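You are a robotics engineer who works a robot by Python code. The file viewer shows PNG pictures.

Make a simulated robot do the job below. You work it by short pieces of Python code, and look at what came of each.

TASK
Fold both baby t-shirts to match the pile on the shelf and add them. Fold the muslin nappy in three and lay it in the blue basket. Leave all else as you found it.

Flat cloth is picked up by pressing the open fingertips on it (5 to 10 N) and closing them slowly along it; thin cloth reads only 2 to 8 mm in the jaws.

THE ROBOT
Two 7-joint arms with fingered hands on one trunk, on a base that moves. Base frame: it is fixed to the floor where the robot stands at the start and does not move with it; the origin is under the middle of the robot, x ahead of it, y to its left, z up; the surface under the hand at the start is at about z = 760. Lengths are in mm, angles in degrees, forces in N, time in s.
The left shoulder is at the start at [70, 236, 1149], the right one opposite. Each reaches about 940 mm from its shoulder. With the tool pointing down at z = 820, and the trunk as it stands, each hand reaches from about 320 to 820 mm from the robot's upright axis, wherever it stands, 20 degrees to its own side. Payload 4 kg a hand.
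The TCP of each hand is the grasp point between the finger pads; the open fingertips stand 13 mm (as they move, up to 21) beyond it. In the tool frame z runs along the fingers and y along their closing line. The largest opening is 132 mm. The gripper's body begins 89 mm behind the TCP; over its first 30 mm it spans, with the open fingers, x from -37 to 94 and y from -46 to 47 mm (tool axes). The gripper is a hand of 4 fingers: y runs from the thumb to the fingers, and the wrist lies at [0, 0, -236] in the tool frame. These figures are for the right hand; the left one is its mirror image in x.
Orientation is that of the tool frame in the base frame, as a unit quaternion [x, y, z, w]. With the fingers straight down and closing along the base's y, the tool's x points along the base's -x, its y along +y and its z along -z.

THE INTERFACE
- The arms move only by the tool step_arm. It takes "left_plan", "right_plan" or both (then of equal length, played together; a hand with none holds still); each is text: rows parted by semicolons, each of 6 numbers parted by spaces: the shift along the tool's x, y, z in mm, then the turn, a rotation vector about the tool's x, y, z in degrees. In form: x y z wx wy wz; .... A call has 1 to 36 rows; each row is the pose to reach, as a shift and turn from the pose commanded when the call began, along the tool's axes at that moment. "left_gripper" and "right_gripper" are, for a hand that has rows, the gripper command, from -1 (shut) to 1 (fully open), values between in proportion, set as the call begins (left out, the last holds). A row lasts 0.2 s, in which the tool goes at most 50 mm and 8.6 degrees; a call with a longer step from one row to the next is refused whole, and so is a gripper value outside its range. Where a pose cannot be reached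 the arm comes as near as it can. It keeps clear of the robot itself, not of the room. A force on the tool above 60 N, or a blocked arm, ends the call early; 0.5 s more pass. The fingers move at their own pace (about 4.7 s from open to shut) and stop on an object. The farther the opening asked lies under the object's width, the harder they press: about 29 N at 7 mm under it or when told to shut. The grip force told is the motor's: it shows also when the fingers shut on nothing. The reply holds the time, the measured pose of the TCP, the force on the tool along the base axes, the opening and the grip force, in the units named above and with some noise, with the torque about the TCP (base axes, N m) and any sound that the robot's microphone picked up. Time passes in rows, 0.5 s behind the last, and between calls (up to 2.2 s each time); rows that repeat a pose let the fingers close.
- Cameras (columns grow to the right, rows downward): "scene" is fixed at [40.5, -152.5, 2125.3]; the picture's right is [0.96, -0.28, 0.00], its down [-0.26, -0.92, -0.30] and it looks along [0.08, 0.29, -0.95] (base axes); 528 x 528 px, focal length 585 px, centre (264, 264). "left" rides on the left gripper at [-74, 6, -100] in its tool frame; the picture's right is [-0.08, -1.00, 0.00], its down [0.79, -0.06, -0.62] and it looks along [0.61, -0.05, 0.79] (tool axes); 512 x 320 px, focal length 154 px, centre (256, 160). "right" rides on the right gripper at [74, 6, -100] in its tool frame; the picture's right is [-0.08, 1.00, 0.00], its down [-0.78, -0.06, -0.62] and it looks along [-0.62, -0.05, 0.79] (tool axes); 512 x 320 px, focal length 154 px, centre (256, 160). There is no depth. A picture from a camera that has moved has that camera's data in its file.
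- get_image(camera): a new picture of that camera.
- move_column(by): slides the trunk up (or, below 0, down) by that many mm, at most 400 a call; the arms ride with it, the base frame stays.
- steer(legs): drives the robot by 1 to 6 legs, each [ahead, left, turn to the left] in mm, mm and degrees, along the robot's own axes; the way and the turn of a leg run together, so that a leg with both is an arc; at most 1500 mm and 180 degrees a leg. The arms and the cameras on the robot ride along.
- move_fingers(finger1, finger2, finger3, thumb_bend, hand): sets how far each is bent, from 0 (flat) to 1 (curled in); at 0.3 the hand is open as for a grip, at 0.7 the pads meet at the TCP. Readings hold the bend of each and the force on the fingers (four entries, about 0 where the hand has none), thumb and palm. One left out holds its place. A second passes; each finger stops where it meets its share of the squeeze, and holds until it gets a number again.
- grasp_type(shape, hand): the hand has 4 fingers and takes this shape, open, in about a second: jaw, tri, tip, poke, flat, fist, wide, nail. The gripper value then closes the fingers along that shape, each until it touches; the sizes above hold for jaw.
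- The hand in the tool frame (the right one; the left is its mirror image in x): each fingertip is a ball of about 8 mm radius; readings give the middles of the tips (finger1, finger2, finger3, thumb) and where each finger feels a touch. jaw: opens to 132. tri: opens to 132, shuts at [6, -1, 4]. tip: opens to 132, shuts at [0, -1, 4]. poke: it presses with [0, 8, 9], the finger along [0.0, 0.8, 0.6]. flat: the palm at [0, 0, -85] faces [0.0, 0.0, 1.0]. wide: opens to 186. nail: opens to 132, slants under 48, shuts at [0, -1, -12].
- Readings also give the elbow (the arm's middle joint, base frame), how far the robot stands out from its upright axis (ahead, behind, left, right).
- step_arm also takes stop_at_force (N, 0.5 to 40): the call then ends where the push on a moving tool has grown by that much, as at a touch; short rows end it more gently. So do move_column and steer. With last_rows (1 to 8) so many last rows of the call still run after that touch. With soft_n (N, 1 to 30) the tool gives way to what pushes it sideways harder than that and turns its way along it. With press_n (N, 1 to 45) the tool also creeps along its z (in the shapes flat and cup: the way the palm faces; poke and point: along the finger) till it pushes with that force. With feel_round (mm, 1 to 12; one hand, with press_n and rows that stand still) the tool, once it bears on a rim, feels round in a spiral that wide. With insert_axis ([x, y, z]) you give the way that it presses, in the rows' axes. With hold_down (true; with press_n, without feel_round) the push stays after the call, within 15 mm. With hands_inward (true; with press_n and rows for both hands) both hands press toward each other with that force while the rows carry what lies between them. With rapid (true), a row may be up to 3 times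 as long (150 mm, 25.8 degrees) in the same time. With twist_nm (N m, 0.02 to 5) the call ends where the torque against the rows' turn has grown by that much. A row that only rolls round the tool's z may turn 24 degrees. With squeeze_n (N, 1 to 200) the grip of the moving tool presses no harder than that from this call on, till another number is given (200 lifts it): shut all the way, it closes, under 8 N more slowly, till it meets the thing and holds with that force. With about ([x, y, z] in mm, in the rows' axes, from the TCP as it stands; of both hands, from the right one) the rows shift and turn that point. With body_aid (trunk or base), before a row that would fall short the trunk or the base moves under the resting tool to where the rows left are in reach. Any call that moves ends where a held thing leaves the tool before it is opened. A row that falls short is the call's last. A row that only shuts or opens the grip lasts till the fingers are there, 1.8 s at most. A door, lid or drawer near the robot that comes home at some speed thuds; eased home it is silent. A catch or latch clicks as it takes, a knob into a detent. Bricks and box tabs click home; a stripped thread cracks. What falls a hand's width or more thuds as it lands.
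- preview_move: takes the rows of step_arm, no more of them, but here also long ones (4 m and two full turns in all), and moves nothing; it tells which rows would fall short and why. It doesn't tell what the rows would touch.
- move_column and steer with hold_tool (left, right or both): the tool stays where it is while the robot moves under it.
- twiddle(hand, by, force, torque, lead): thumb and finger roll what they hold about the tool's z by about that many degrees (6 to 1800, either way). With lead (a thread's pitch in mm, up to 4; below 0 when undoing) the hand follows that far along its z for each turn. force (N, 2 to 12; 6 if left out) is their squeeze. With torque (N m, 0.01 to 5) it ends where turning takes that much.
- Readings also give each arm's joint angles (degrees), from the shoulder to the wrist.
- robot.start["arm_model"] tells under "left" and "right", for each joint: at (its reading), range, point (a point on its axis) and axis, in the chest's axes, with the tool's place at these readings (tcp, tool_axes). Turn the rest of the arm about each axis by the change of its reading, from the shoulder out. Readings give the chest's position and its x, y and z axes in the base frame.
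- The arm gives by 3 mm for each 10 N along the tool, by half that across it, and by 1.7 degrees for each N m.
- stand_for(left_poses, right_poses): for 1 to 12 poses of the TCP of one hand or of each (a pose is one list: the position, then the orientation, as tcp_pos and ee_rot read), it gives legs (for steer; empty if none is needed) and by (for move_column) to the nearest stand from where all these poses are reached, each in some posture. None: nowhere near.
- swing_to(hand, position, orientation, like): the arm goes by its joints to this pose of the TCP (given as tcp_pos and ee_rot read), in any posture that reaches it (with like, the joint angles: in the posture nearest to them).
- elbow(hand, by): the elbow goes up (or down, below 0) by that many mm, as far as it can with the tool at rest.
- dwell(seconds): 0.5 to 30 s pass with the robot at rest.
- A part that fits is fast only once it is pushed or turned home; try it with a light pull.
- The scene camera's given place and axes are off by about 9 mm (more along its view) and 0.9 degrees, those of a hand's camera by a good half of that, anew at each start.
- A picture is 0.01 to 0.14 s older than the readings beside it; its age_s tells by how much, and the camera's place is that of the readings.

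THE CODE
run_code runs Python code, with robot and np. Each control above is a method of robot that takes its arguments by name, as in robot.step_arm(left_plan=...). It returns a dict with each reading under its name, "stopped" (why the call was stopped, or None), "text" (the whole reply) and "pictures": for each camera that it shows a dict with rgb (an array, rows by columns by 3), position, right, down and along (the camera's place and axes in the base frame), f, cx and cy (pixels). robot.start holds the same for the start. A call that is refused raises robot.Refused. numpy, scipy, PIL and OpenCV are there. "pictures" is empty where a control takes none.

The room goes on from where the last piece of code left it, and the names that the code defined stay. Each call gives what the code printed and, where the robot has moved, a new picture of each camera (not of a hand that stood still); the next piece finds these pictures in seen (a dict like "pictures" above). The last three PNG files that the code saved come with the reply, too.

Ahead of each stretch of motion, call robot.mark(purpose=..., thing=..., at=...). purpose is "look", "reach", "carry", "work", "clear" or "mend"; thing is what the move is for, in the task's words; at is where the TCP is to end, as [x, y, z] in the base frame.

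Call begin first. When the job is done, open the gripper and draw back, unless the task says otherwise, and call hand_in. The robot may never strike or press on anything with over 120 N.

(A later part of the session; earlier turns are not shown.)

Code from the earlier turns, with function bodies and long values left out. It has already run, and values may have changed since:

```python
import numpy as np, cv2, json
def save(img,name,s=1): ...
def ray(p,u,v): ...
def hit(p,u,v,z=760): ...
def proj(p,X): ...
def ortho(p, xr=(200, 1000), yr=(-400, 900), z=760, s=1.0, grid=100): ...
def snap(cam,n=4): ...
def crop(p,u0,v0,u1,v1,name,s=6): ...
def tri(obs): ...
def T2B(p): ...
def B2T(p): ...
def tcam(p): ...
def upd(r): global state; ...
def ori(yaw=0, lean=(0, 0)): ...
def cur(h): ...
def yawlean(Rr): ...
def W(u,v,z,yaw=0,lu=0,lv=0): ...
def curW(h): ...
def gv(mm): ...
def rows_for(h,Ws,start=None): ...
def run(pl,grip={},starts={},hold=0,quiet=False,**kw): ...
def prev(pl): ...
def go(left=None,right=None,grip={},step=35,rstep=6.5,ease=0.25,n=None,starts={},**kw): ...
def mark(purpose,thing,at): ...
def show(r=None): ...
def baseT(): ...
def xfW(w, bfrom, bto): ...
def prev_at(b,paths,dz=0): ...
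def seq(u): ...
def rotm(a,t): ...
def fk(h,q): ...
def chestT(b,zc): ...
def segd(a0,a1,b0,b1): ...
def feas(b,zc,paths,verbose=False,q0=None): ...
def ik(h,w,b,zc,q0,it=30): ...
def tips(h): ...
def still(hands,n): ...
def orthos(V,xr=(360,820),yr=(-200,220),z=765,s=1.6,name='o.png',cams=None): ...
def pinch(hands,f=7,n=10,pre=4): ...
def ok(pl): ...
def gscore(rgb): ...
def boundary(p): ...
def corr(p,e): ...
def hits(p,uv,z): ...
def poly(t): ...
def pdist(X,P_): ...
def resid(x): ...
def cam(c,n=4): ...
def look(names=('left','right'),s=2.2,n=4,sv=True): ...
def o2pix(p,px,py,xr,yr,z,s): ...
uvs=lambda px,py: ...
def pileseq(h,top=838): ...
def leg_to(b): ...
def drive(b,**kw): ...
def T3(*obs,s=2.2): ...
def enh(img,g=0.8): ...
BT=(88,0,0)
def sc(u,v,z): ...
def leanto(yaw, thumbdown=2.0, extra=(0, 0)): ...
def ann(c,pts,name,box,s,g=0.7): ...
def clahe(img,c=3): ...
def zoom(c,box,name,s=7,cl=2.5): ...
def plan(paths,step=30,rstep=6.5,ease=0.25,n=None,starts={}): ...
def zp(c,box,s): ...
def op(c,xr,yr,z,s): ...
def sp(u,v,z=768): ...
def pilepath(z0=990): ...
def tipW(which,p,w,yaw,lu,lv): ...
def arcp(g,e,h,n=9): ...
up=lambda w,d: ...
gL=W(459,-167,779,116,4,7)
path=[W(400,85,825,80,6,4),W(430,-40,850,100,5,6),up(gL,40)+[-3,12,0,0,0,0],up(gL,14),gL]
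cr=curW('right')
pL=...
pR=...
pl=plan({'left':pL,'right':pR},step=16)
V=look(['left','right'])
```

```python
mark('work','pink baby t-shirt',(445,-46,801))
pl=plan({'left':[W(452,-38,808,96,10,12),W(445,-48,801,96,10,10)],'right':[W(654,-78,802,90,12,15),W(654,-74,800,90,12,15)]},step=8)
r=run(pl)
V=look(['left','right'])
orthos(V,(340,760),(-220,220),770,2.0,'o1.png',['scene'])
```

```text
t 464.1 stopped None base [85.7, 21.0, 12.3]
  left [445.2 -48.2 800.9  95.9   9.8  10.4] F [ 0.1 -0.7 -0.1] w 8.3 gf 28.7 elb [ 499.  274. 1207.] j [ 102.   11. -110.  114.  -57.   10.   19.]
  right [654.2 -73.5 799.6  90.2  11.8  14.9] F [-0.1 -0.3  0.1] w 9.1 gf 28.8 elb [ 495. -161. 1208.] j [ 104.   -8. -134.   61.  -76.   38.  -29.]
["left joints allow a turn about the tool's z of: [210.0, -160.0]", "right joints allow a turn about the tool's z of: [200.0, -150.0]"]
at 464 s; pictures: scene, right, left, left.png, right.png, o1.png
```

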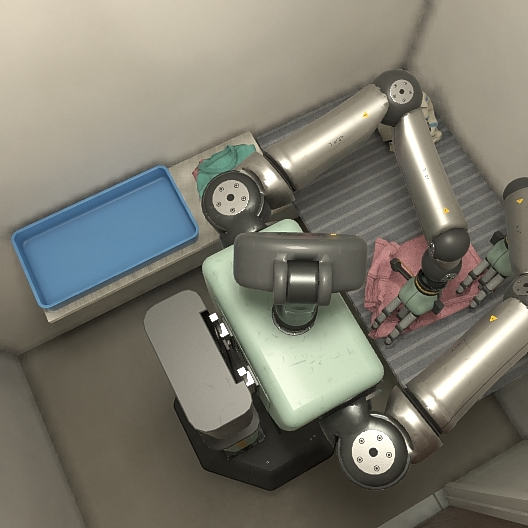

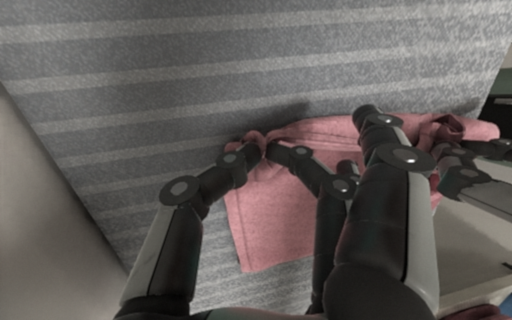

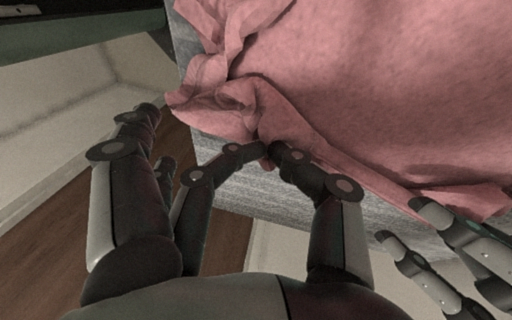

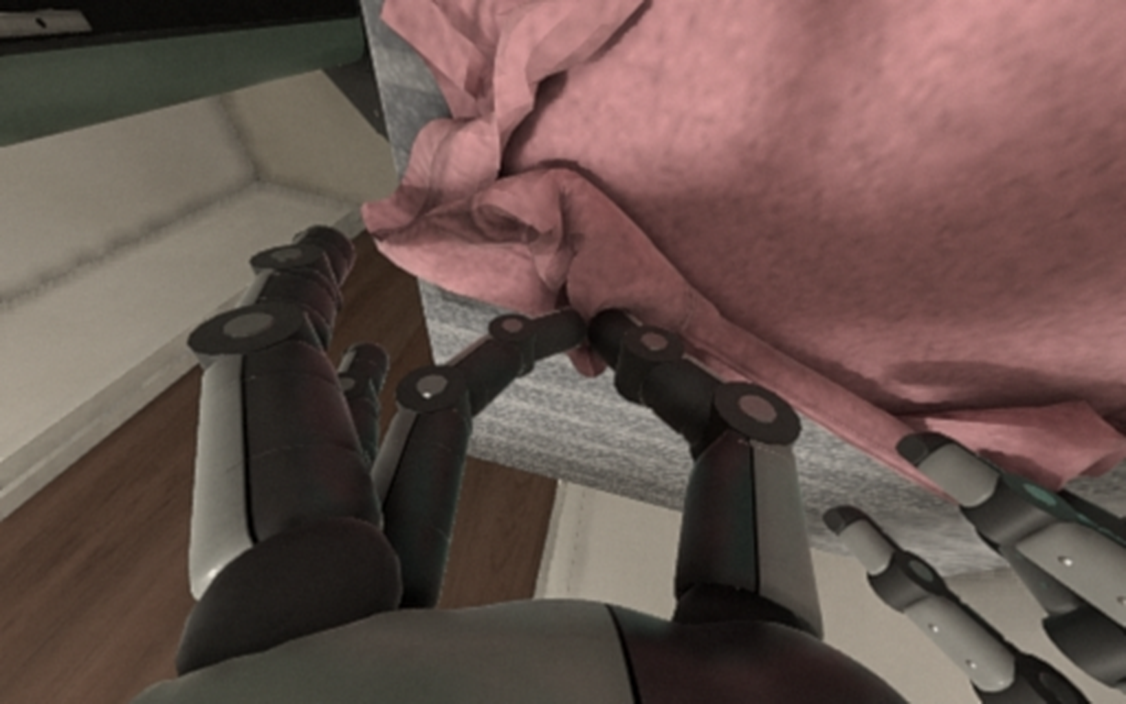

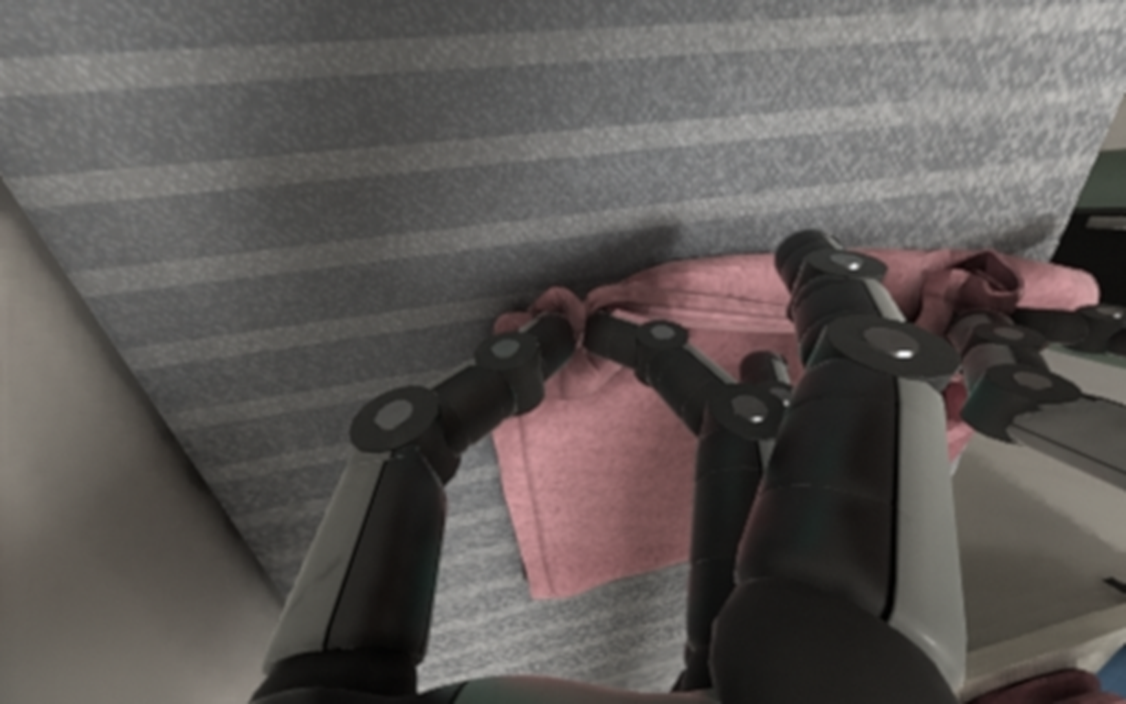

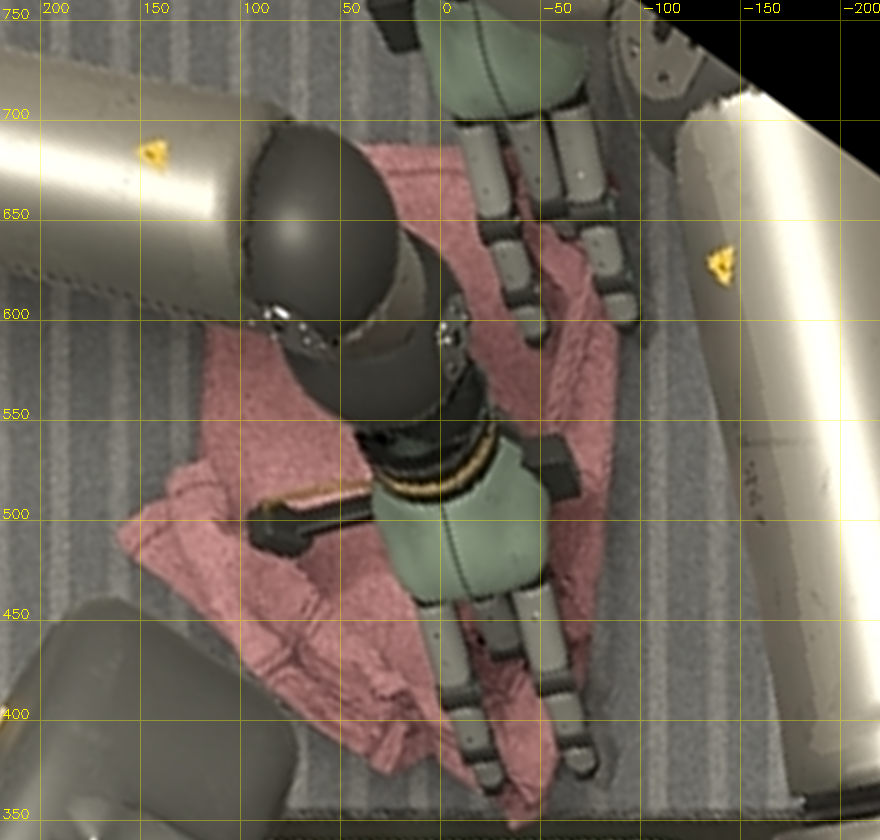

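```python
mark('mend','pink baby t-shirt',(450,-150,797))
pl=plan({'left':[W(446,-75,812,100,10,9),W(448,-115,810,106,9,8),W(450,-152,797,110,8,7)]},step=18)
r=run(pl)
V=look(['left','right'])
orthos(V,(340,760),(-220,220),770,2.0,'o1.png',['scene'])
```

```text
t 467.2 stopped None base [85.7, 21.0, 12.3]
  left [ 450.4 -151.7  797.1  110.     8.1    6.7] F [-0.1 -0.4  0. ] w 8.3 gf 28.6 elb [ 492.  154. 1206.] j [ 101.   -9. -109.   96.  -59.   15.   37.]
  right [654.7 -74.2 799.7  90.2  11.7  14.8] F [-0.1 -0.2  0. ] w 9.1 gf 29.1 elb [ 495. -161. 1209.] j [ 104.   -8. -134.   61.  -76.   38.  -29.]
["left joints allow a turn about the tool's z of: [160.0, -10.0]"]
at 467 s; pictures: scene, left, left.png, right.png, o1.png
```

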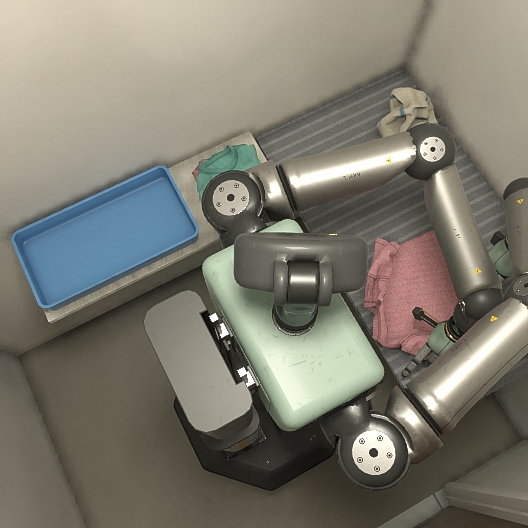

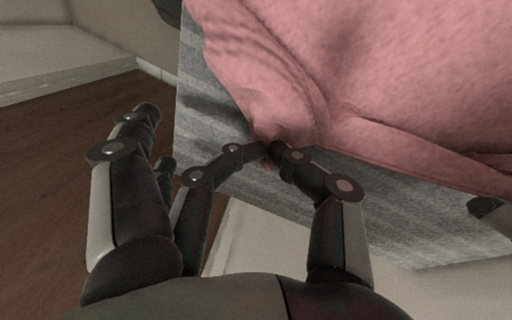

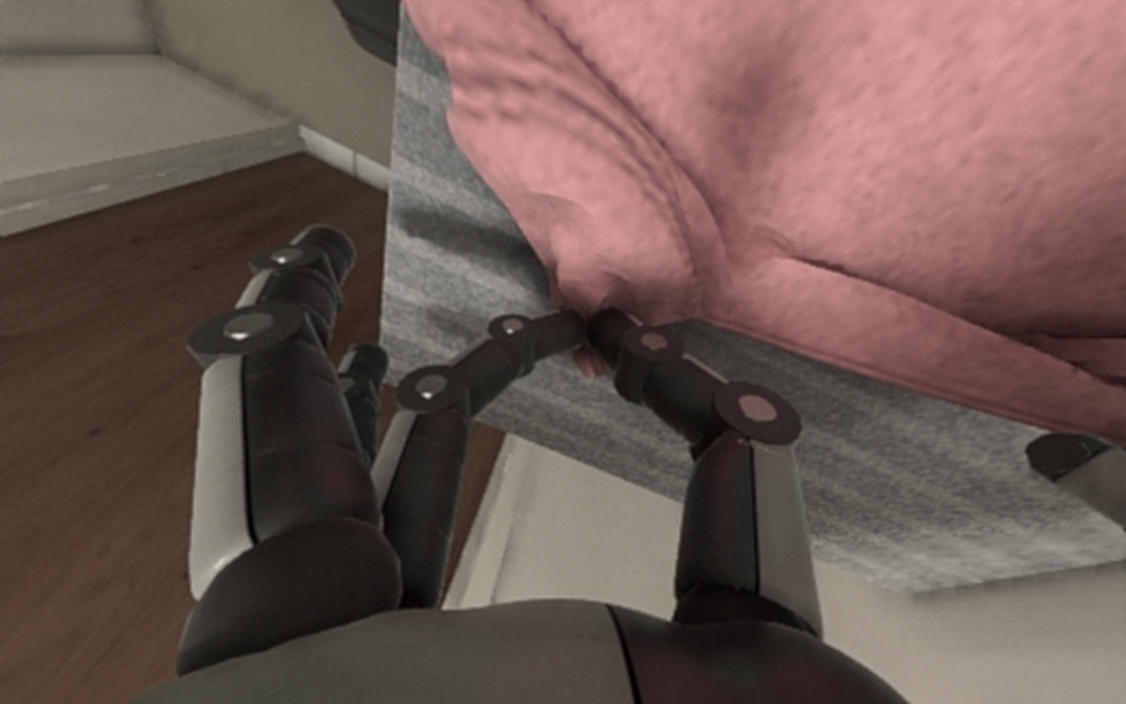

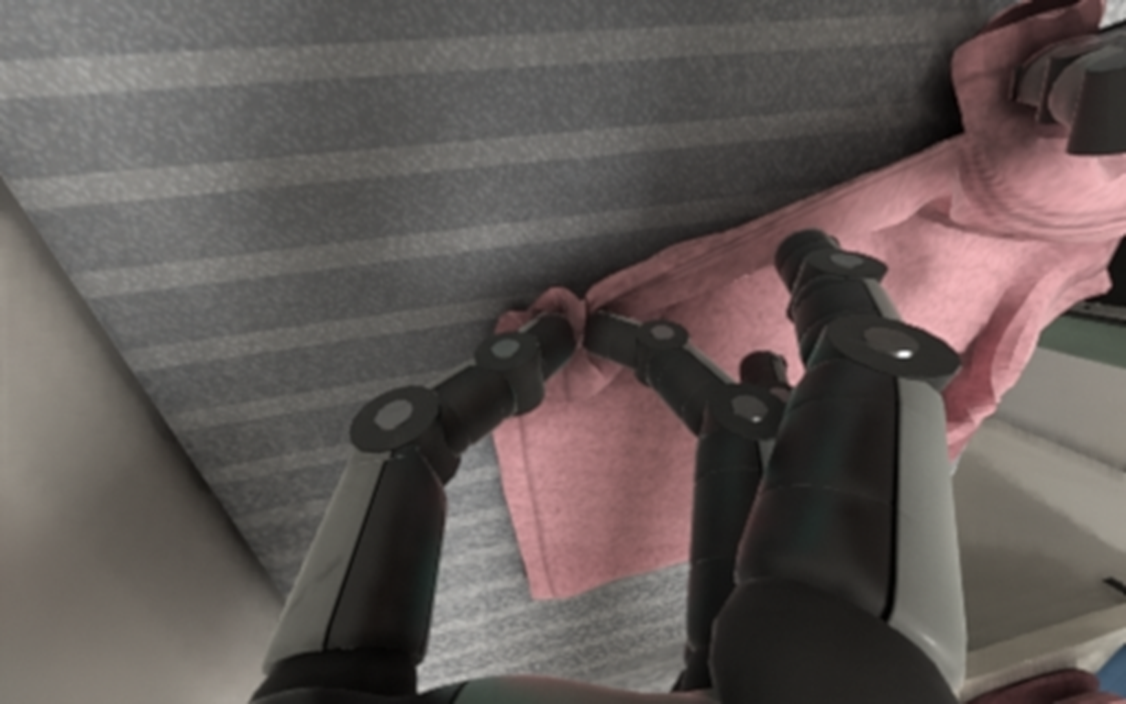

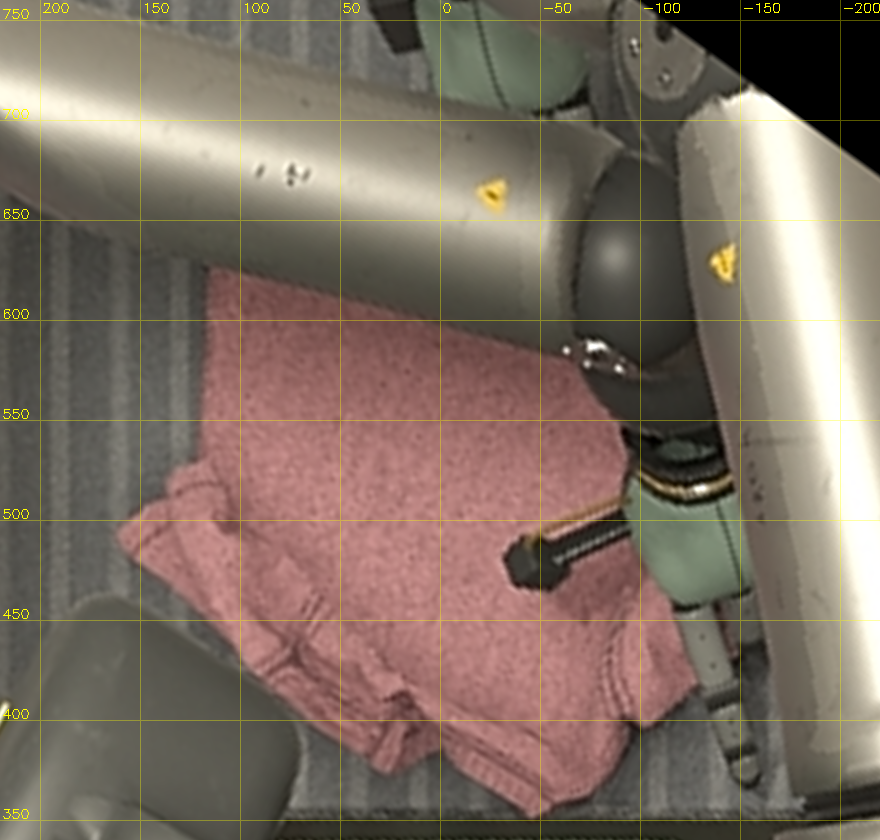

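```python
mark('work','pink baby t-shirt',(447,-40,804))
pl=plan({'left':[W(449,-128,809,108,9,8),W(447,-92,815,103,10,9),W(446,-62,812,99,10,11),W(447,-40,804,96,10,12)]},step=16)
r=run(pl)
V=look(['left','right'])
orthos(V,(340,760),(-220,220),770,2.0,'o1.png',['scene'])
```

```text
t 469.6 stopped None base [85.7, 21.0, 12.3]
  left [446.2 -39.9 803.1  96.3   9.9  12. ] F [-0.1 -0.7  0.3] w 8.3 gf 29.2 elb [ 495.  287. 1220.] j [ 104.   13. -113.  116.  -52.   10.   19.]
  right [654.6 -73.7 799.7  90.1  11.8  14.7] F [-0.1 -0.1  0.2] w 9.1 gf 29.3 elb [ 495. -161. 1208.] j [ 104.   -8. -134.   61.  -76.   38.  -29.]
["left joints allow a turn about the tool's z of: [200.0, -160.0]"]
at 470 s; pictures: scene, left, left.png, right.png, o1.png
```

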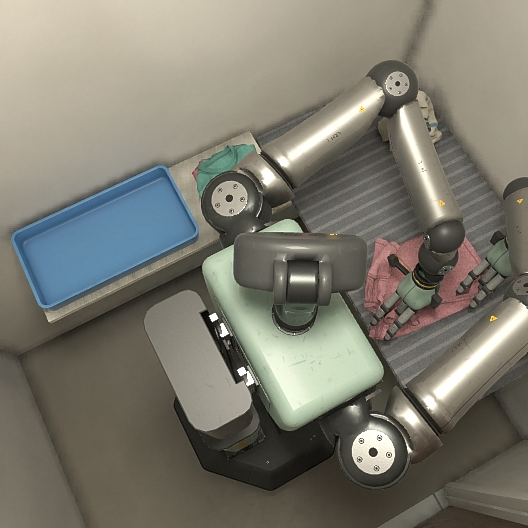

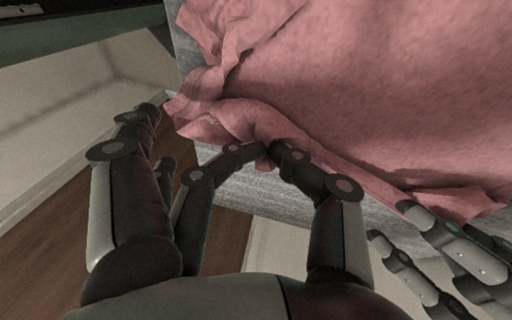

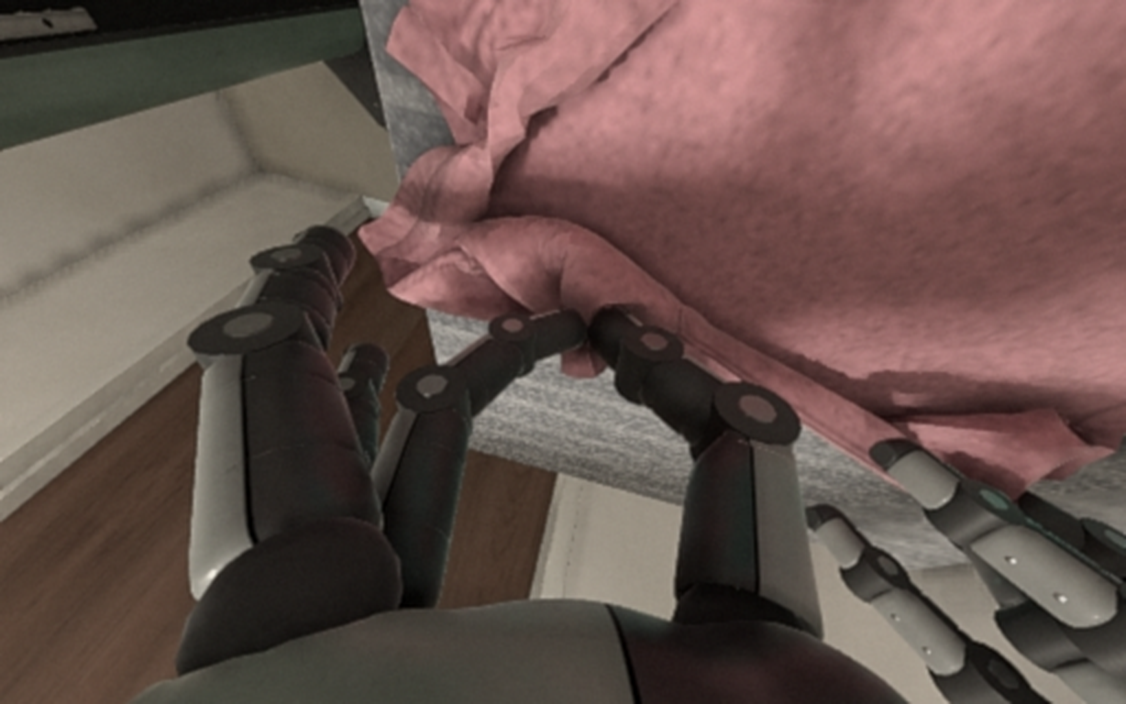

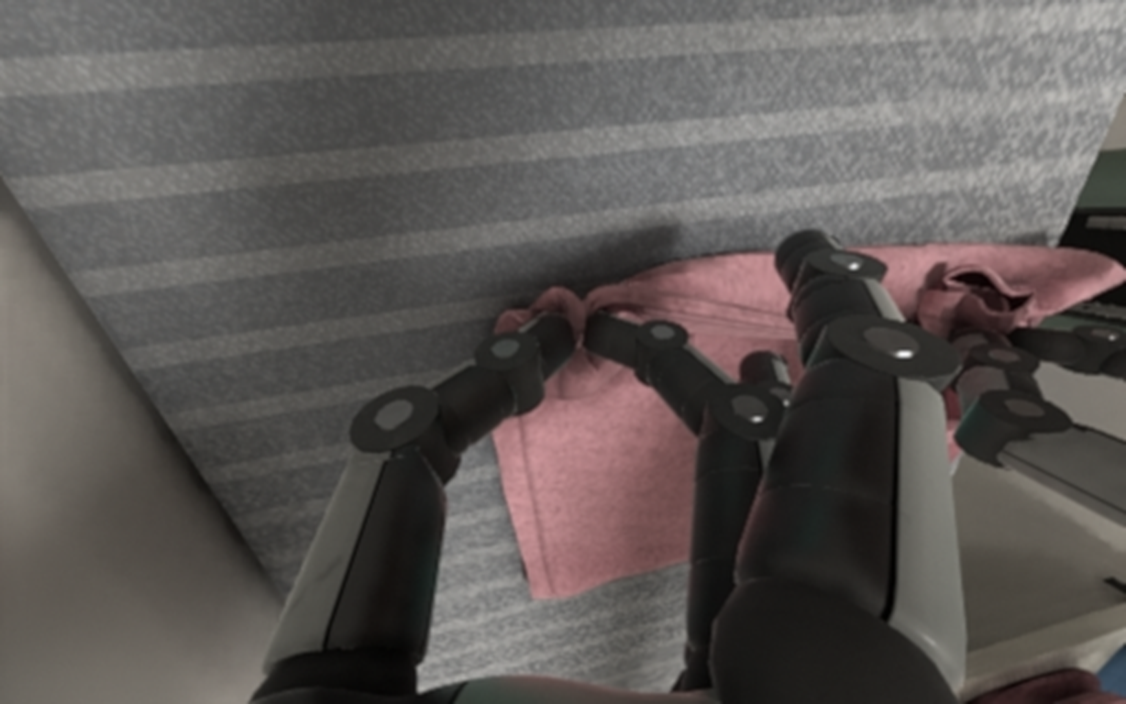

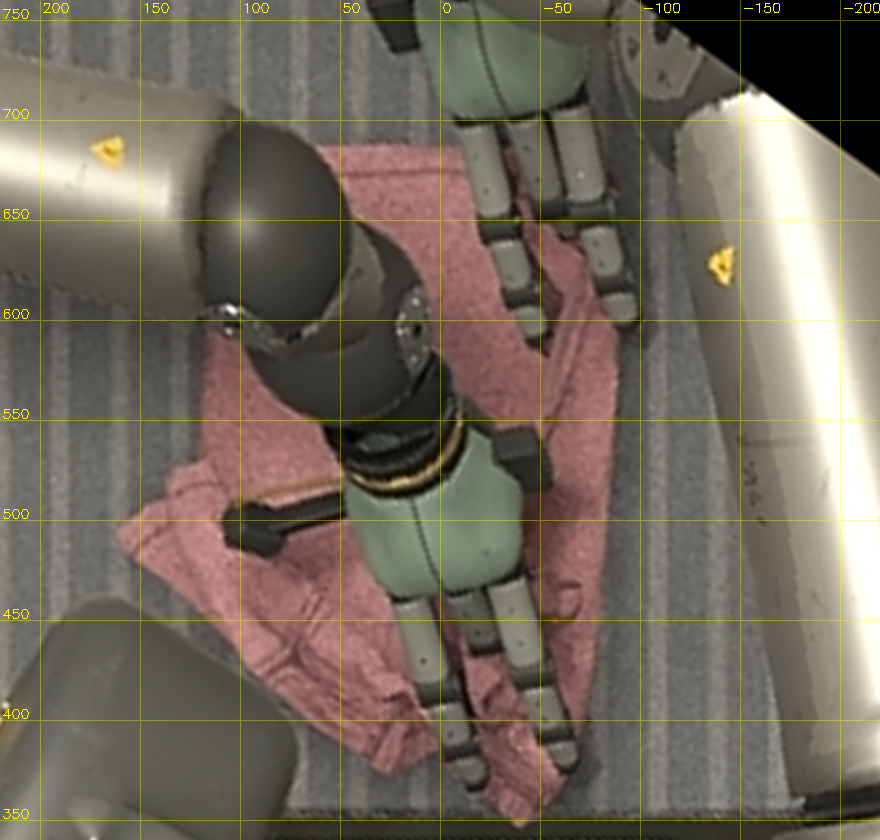

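```python
mark('clear','pink baby t-shirt',(470,150,860))
pl=plan({'left':[W(447,-36,801,96,10,12)],'right':[W(654,-62,795,90,12,15)]},n=2)
r=run(pl,quiet=True)
pL=[W(448,-20,800,96,10,11),W(450,5,802,95,10,9),W(455,40,825,93,8,6),W(470,150,862,90,4,3)]
pR=[W(654,-52,795,90,12,13),W(655,-35,797,90,11,9),W(657,-15,820,90,8,2),W(665,20,862,90,4,-8)]
pl=plan({'left':pL,'right':pR},step=22)
pl={h:np.vstack([[curW(h)]*3,p]) for h,p in pl.items()}
if ok(pl): r=run(pl,grip={'left':22,'right':22})
V=look(['left','right'])
orthos(V,(340,760),(-220,220),770,2.0,'o1.png',['scene'])
```

```text
t 475.4 stopped None base [85.7, 21.0, 12.3]
  left [470.1 149.7 861.   90.1   3.9   3.3] F [-0.1 -0.8 -0.1] w 22.2 gf 0.1 elb [ 420.  422. 1287.] j [ 121.   36. -122.  132.  -61.   14.    2.]
  right [664.   20.1 861.6  90.2   4.   -8.1] F [ 0.4 -0.4  0.3] w 21.8 gf 0.0 elb [ 496. -241. 1239.] j [ 107.    6. -115.   76.  -65.   28.  -17.]
["left joints allow a turn about the tool's z of: [170.0, -170.0]", "right joints allow a turn about the tool's z of: [200.0, -180.0]"]
at 475 s; pictures: scene, right, left, left.png, right.png, o1.png
```

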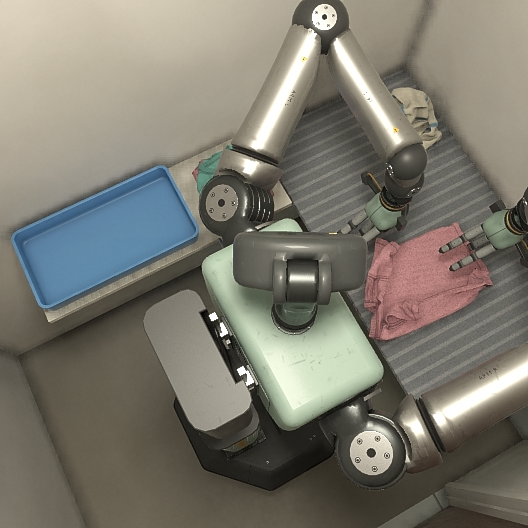

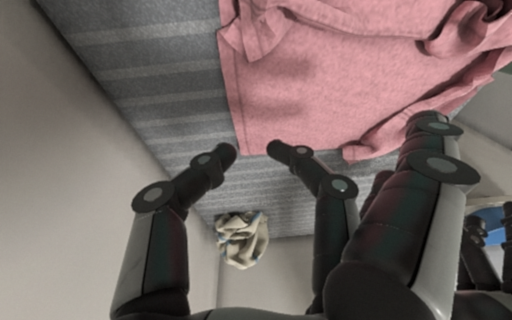

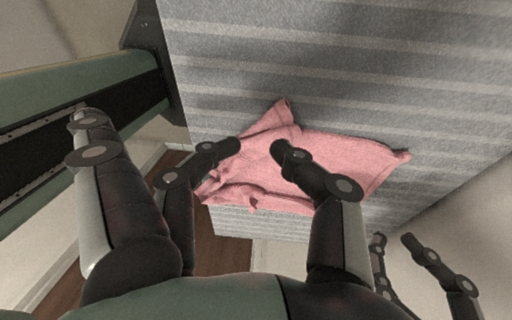

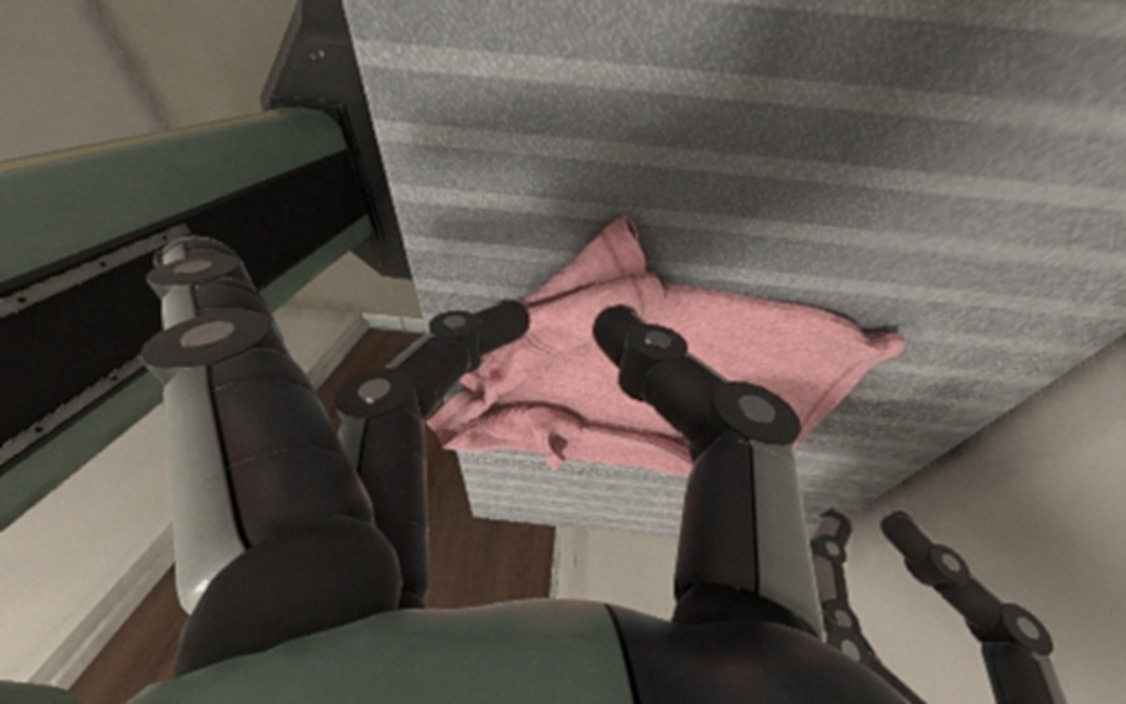

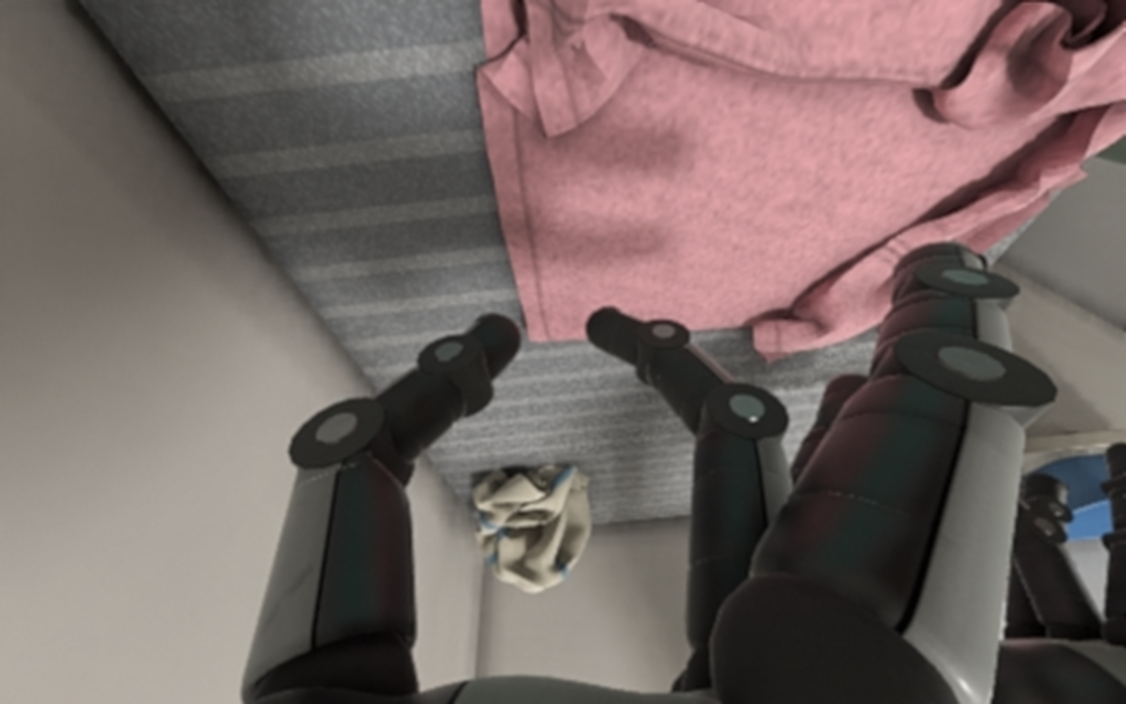

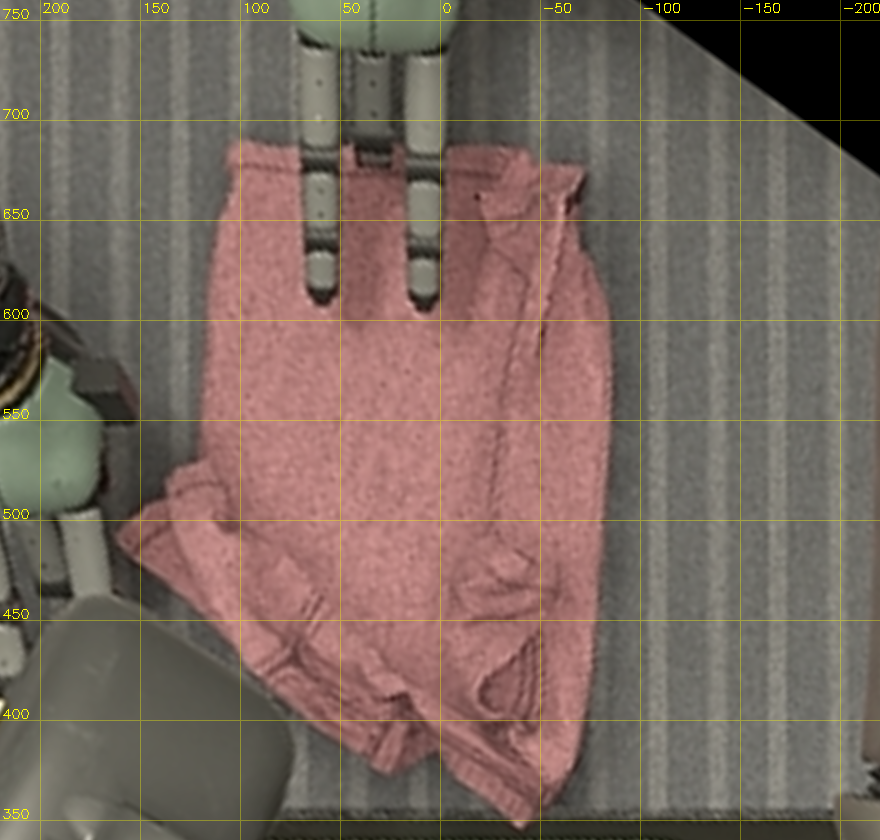

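```python
gL=W(494,143,780,64,2,3); gR=W(659,95,779,96,0,-9)
pL=[up(gL,40)+[-8,3,0,8,0,0],up(gL,14),gL]; pR=[up(gR,42)+[2,-18,0,0,0,0],up(gR,14),gR]
print(feas(BT,1148.5,{'left':pL,'right':pR}))
mark('reach','pink baby t-shirt',gL[:3])
pl=plan({'left':pL,'right':pR},step=22)
if ok(pl): r=run(pl,grip={'left':27,'right':30})
V=look(['left','right'])
```

```text
(np.float64(0.0), 17, 175)
t 477.6 stopped None base [85.7, 21.0, 12.3]
  left [493.3 142.9 780.3  63.7   2.2   2.8] F [ 0.3 -0.7  0. ] w 25.9 gf 0.1 elb [ 454.  393. 1245.] j [ 111.   30. -128.  124.  -55.    3.  -28.]
  right [659.9  94.7 779.4  95.7  -0.3  -8.8] F [ 0.5 -0.5  0.4] w 29.3 gf 0.0 elb [ 502. -181. 1185.] j [  98.   -4. -117.   69.  -58.   19.  -18.]
["left joints allow a turn about the tool's z of: [140.0, -200.0]", "right joints allow a turn about the tool's z of: [210.0, -180.0]"]
at 478 s; pictures: scene, right, left, left.png, right.png
```

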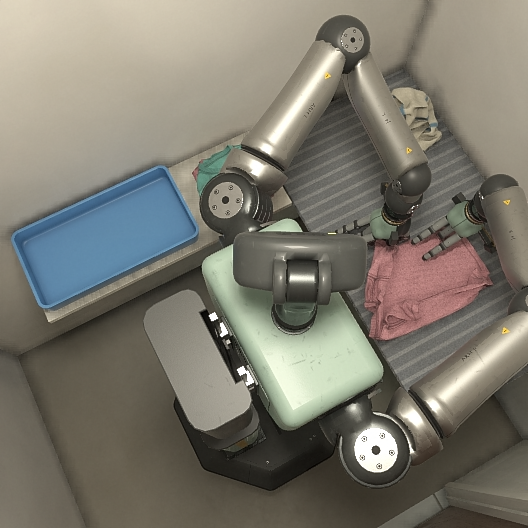

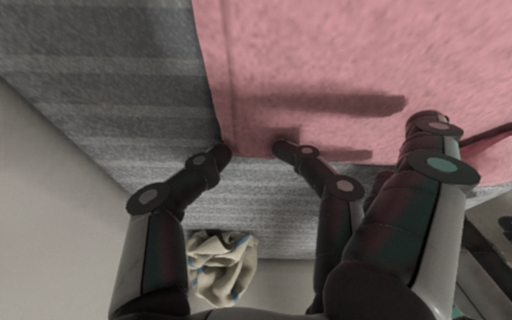

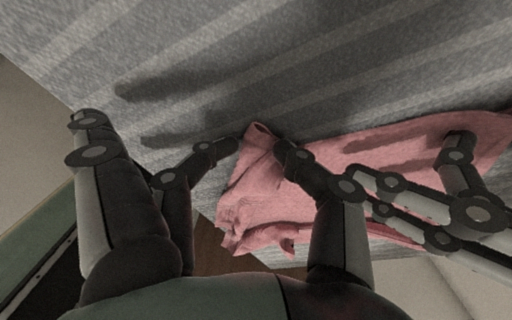

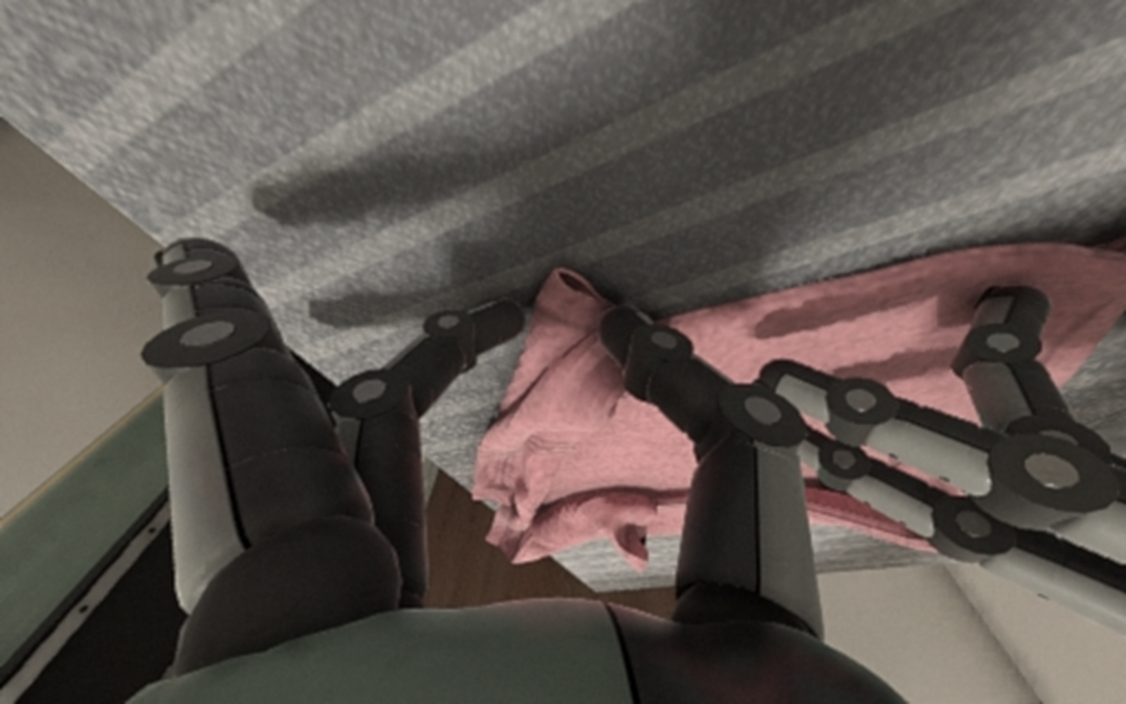

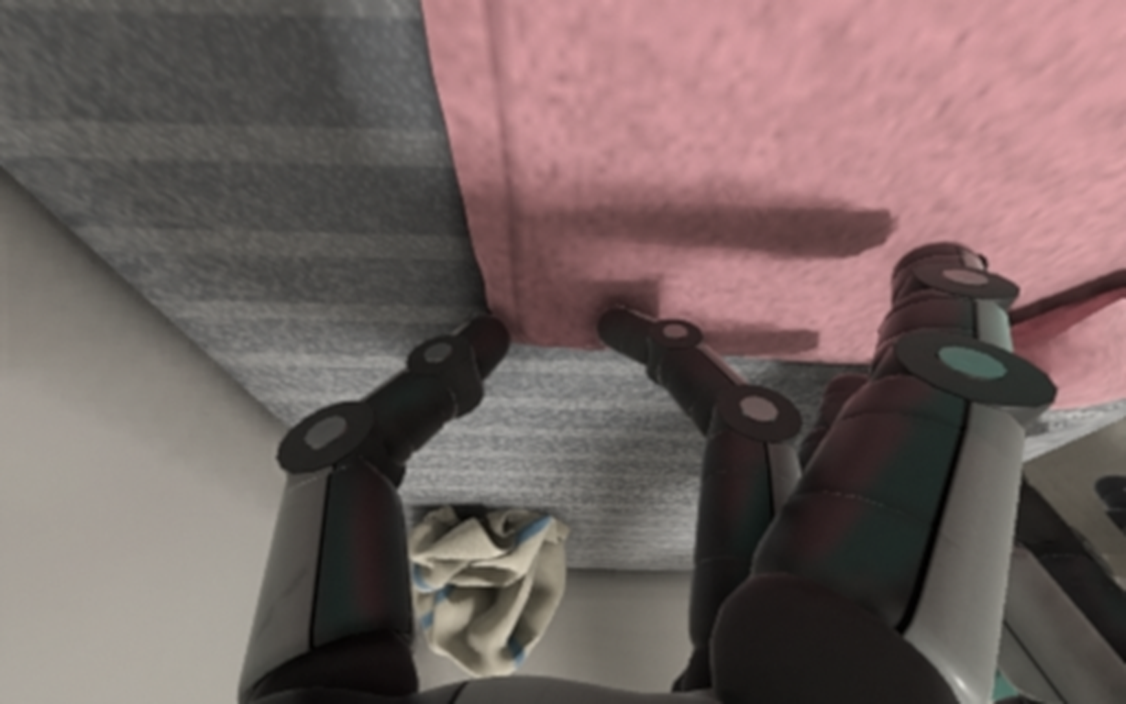

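```python
mark('work','pink baby t-shirt',gL[:3])
pl=plan({'left':[W(493,139,777,64,2,3)],'right':[W(656,95,777,96,0,-9)]},n=1)
r=run(pl,quiet=True)
r=pinch(['left','right'],f=7,n=8,pre=3)
V=look(['left','right'])
```

```text
touch [('left', array([493.4, 139. , 776.3]), 7.0), ('right', array([655.3,  95.9, 774.4]), 5.5)]
t 483.2 stopped None base [85.7, 21.0, 12.3]
  left [495.2 137.8 775.3  64.2   1.4   3.4] F [ 1.4 -0.   9.3] w 4.5 gf 29.3 elb [ 457.  391. 1241.] j [ 110.   30. -128.  124.  -54.    2.  -28.]
  right [655.8  96.4 772.8  96.1   0.5  -9. ] F [-1.3 -0.8  6.6] w 8.2 gf 28.7 elb [ 502. -178. 1180.] j [  97.   -4. -117.   68.  -58.   19.  -19.]
["left joints allow a turn about the tool's z of: [150.0, -200.0]", "right joints allow a turn about the tool's z of: [210.0, -180.0]"]
at 483 s; pictures: scene, right, left, left.png, right.png
```

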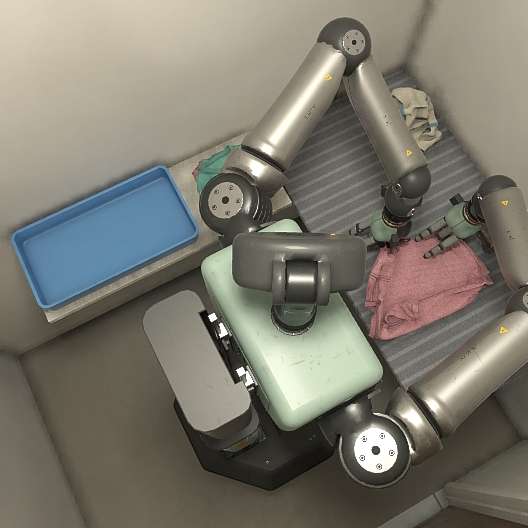

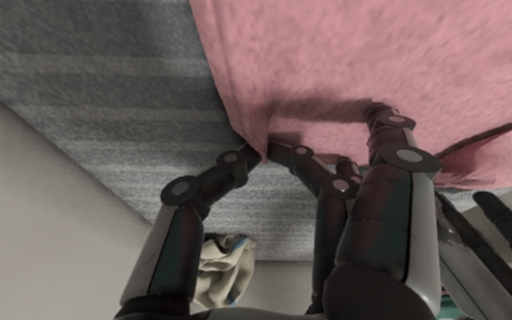

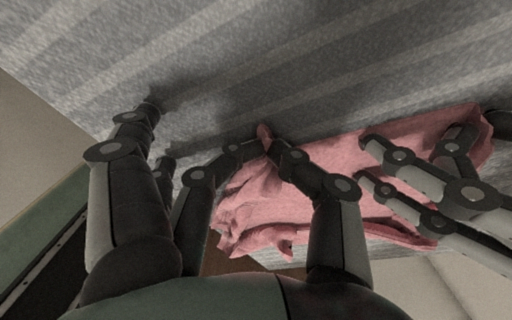

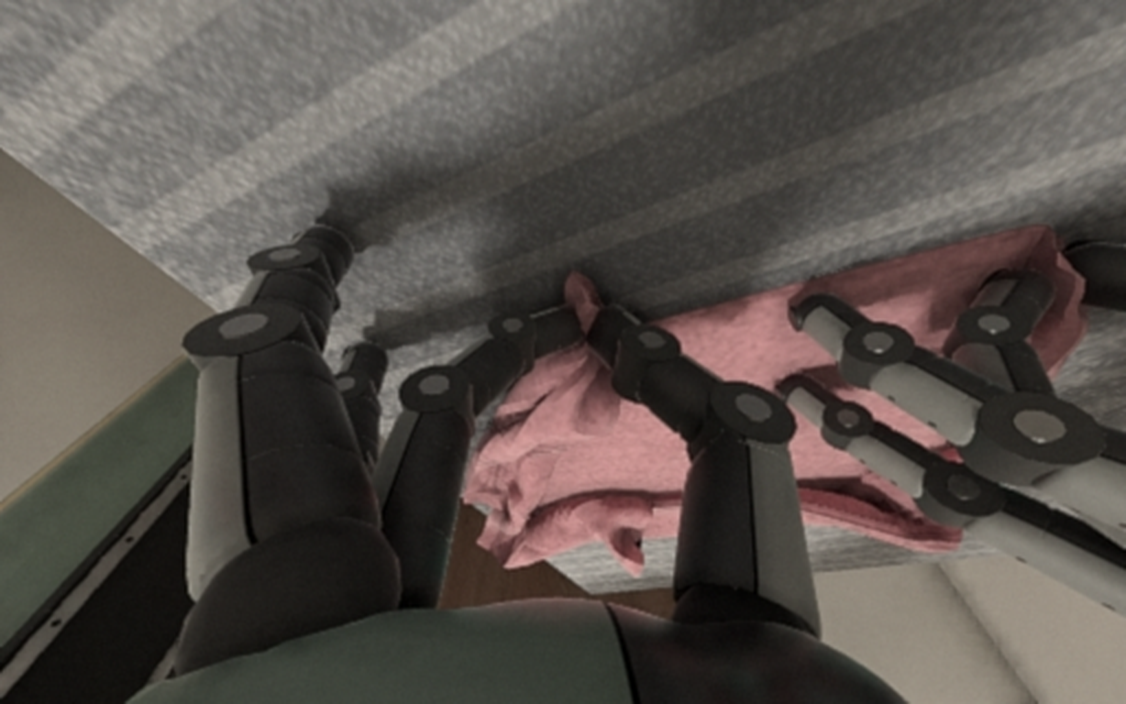

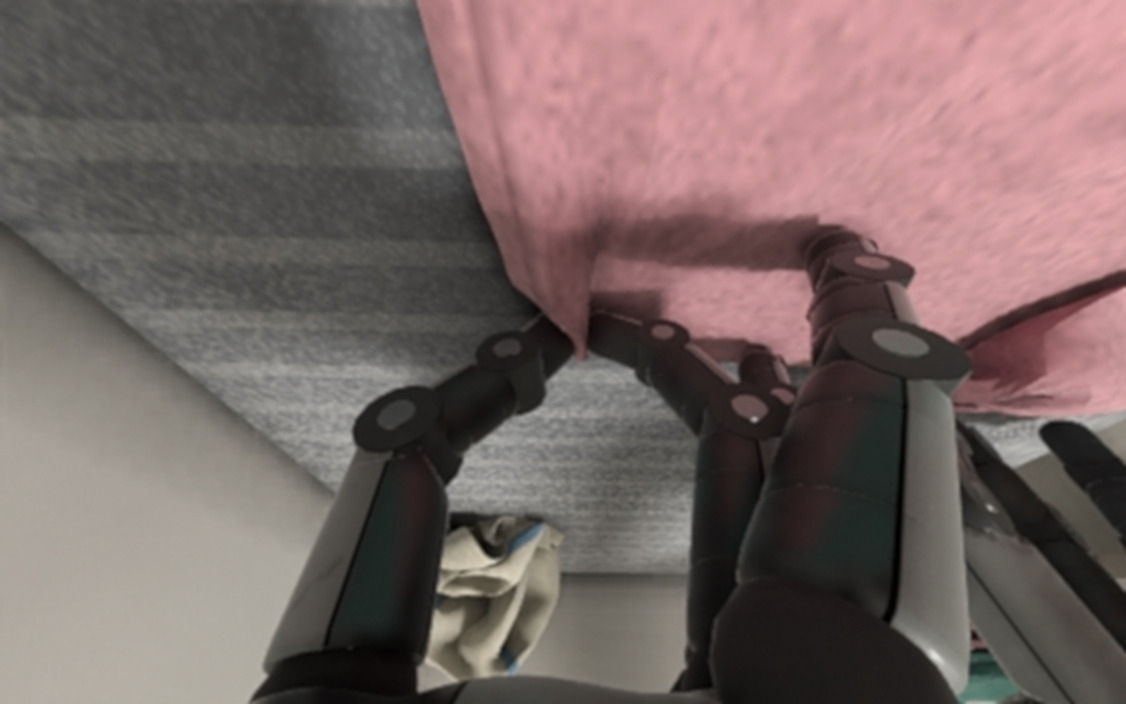

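```python
mark('work','pink baby t-shirt',(480,46,805))
pL=[W(488,137,797,68,5,2),W(482,120,812,73,8,-1),W(479,92,818,78,10,-4),W(479,66,814,82,10,-7),W(480,46,806,85,10,-9)]
pR=[W(657,96,787,95,4,-10),W(659,91,794,94,7,-12),W(660,83,798,93,10,-14),W(661,74,799,91,12,-16),W(661,65,798,90,12,-18)]
print(feas(BT,1148.5,{'left':pL,'right':pR}))
pl=plan({'left':pL,'right':pR},step=14)
if ok(pl): r=run(pl)
V=look(['left','right'])
orthos(V,(340,760),(-220,220),770,2.0,'o1.png',['scene'])
```

```text
(np.float64(0.0), 17, 151)
t 486.4 stopped None base [85.7, 21.1, 12.3]
  left [477.8  46.5 802.3  84.8  10.6  -9.3] F [ 0.4 -0.6  0.7] w 4.2 gf 29.2 elb [ 492.  246. 1248.] j [ 109.    6. -119.  109.  -67.   21.    3.]
  right [661.1  64.4 794.9  90.2  11.5 -18.2] F [ 0.2 -0.4  0.3] w 6.6 gf 13.2 elb [ 507. -225. 1171.] j [  96.    4. -114.   64.  -58.   33.  -22.]
["left joints allow a turn about the tool's z of: [190.0, -170.0]", "right joints allow a turn about the tool's z of: [210.0, -180.0]"]
at 487 s; pictures: scene, right, left, left.png, right.png, o1.png
```

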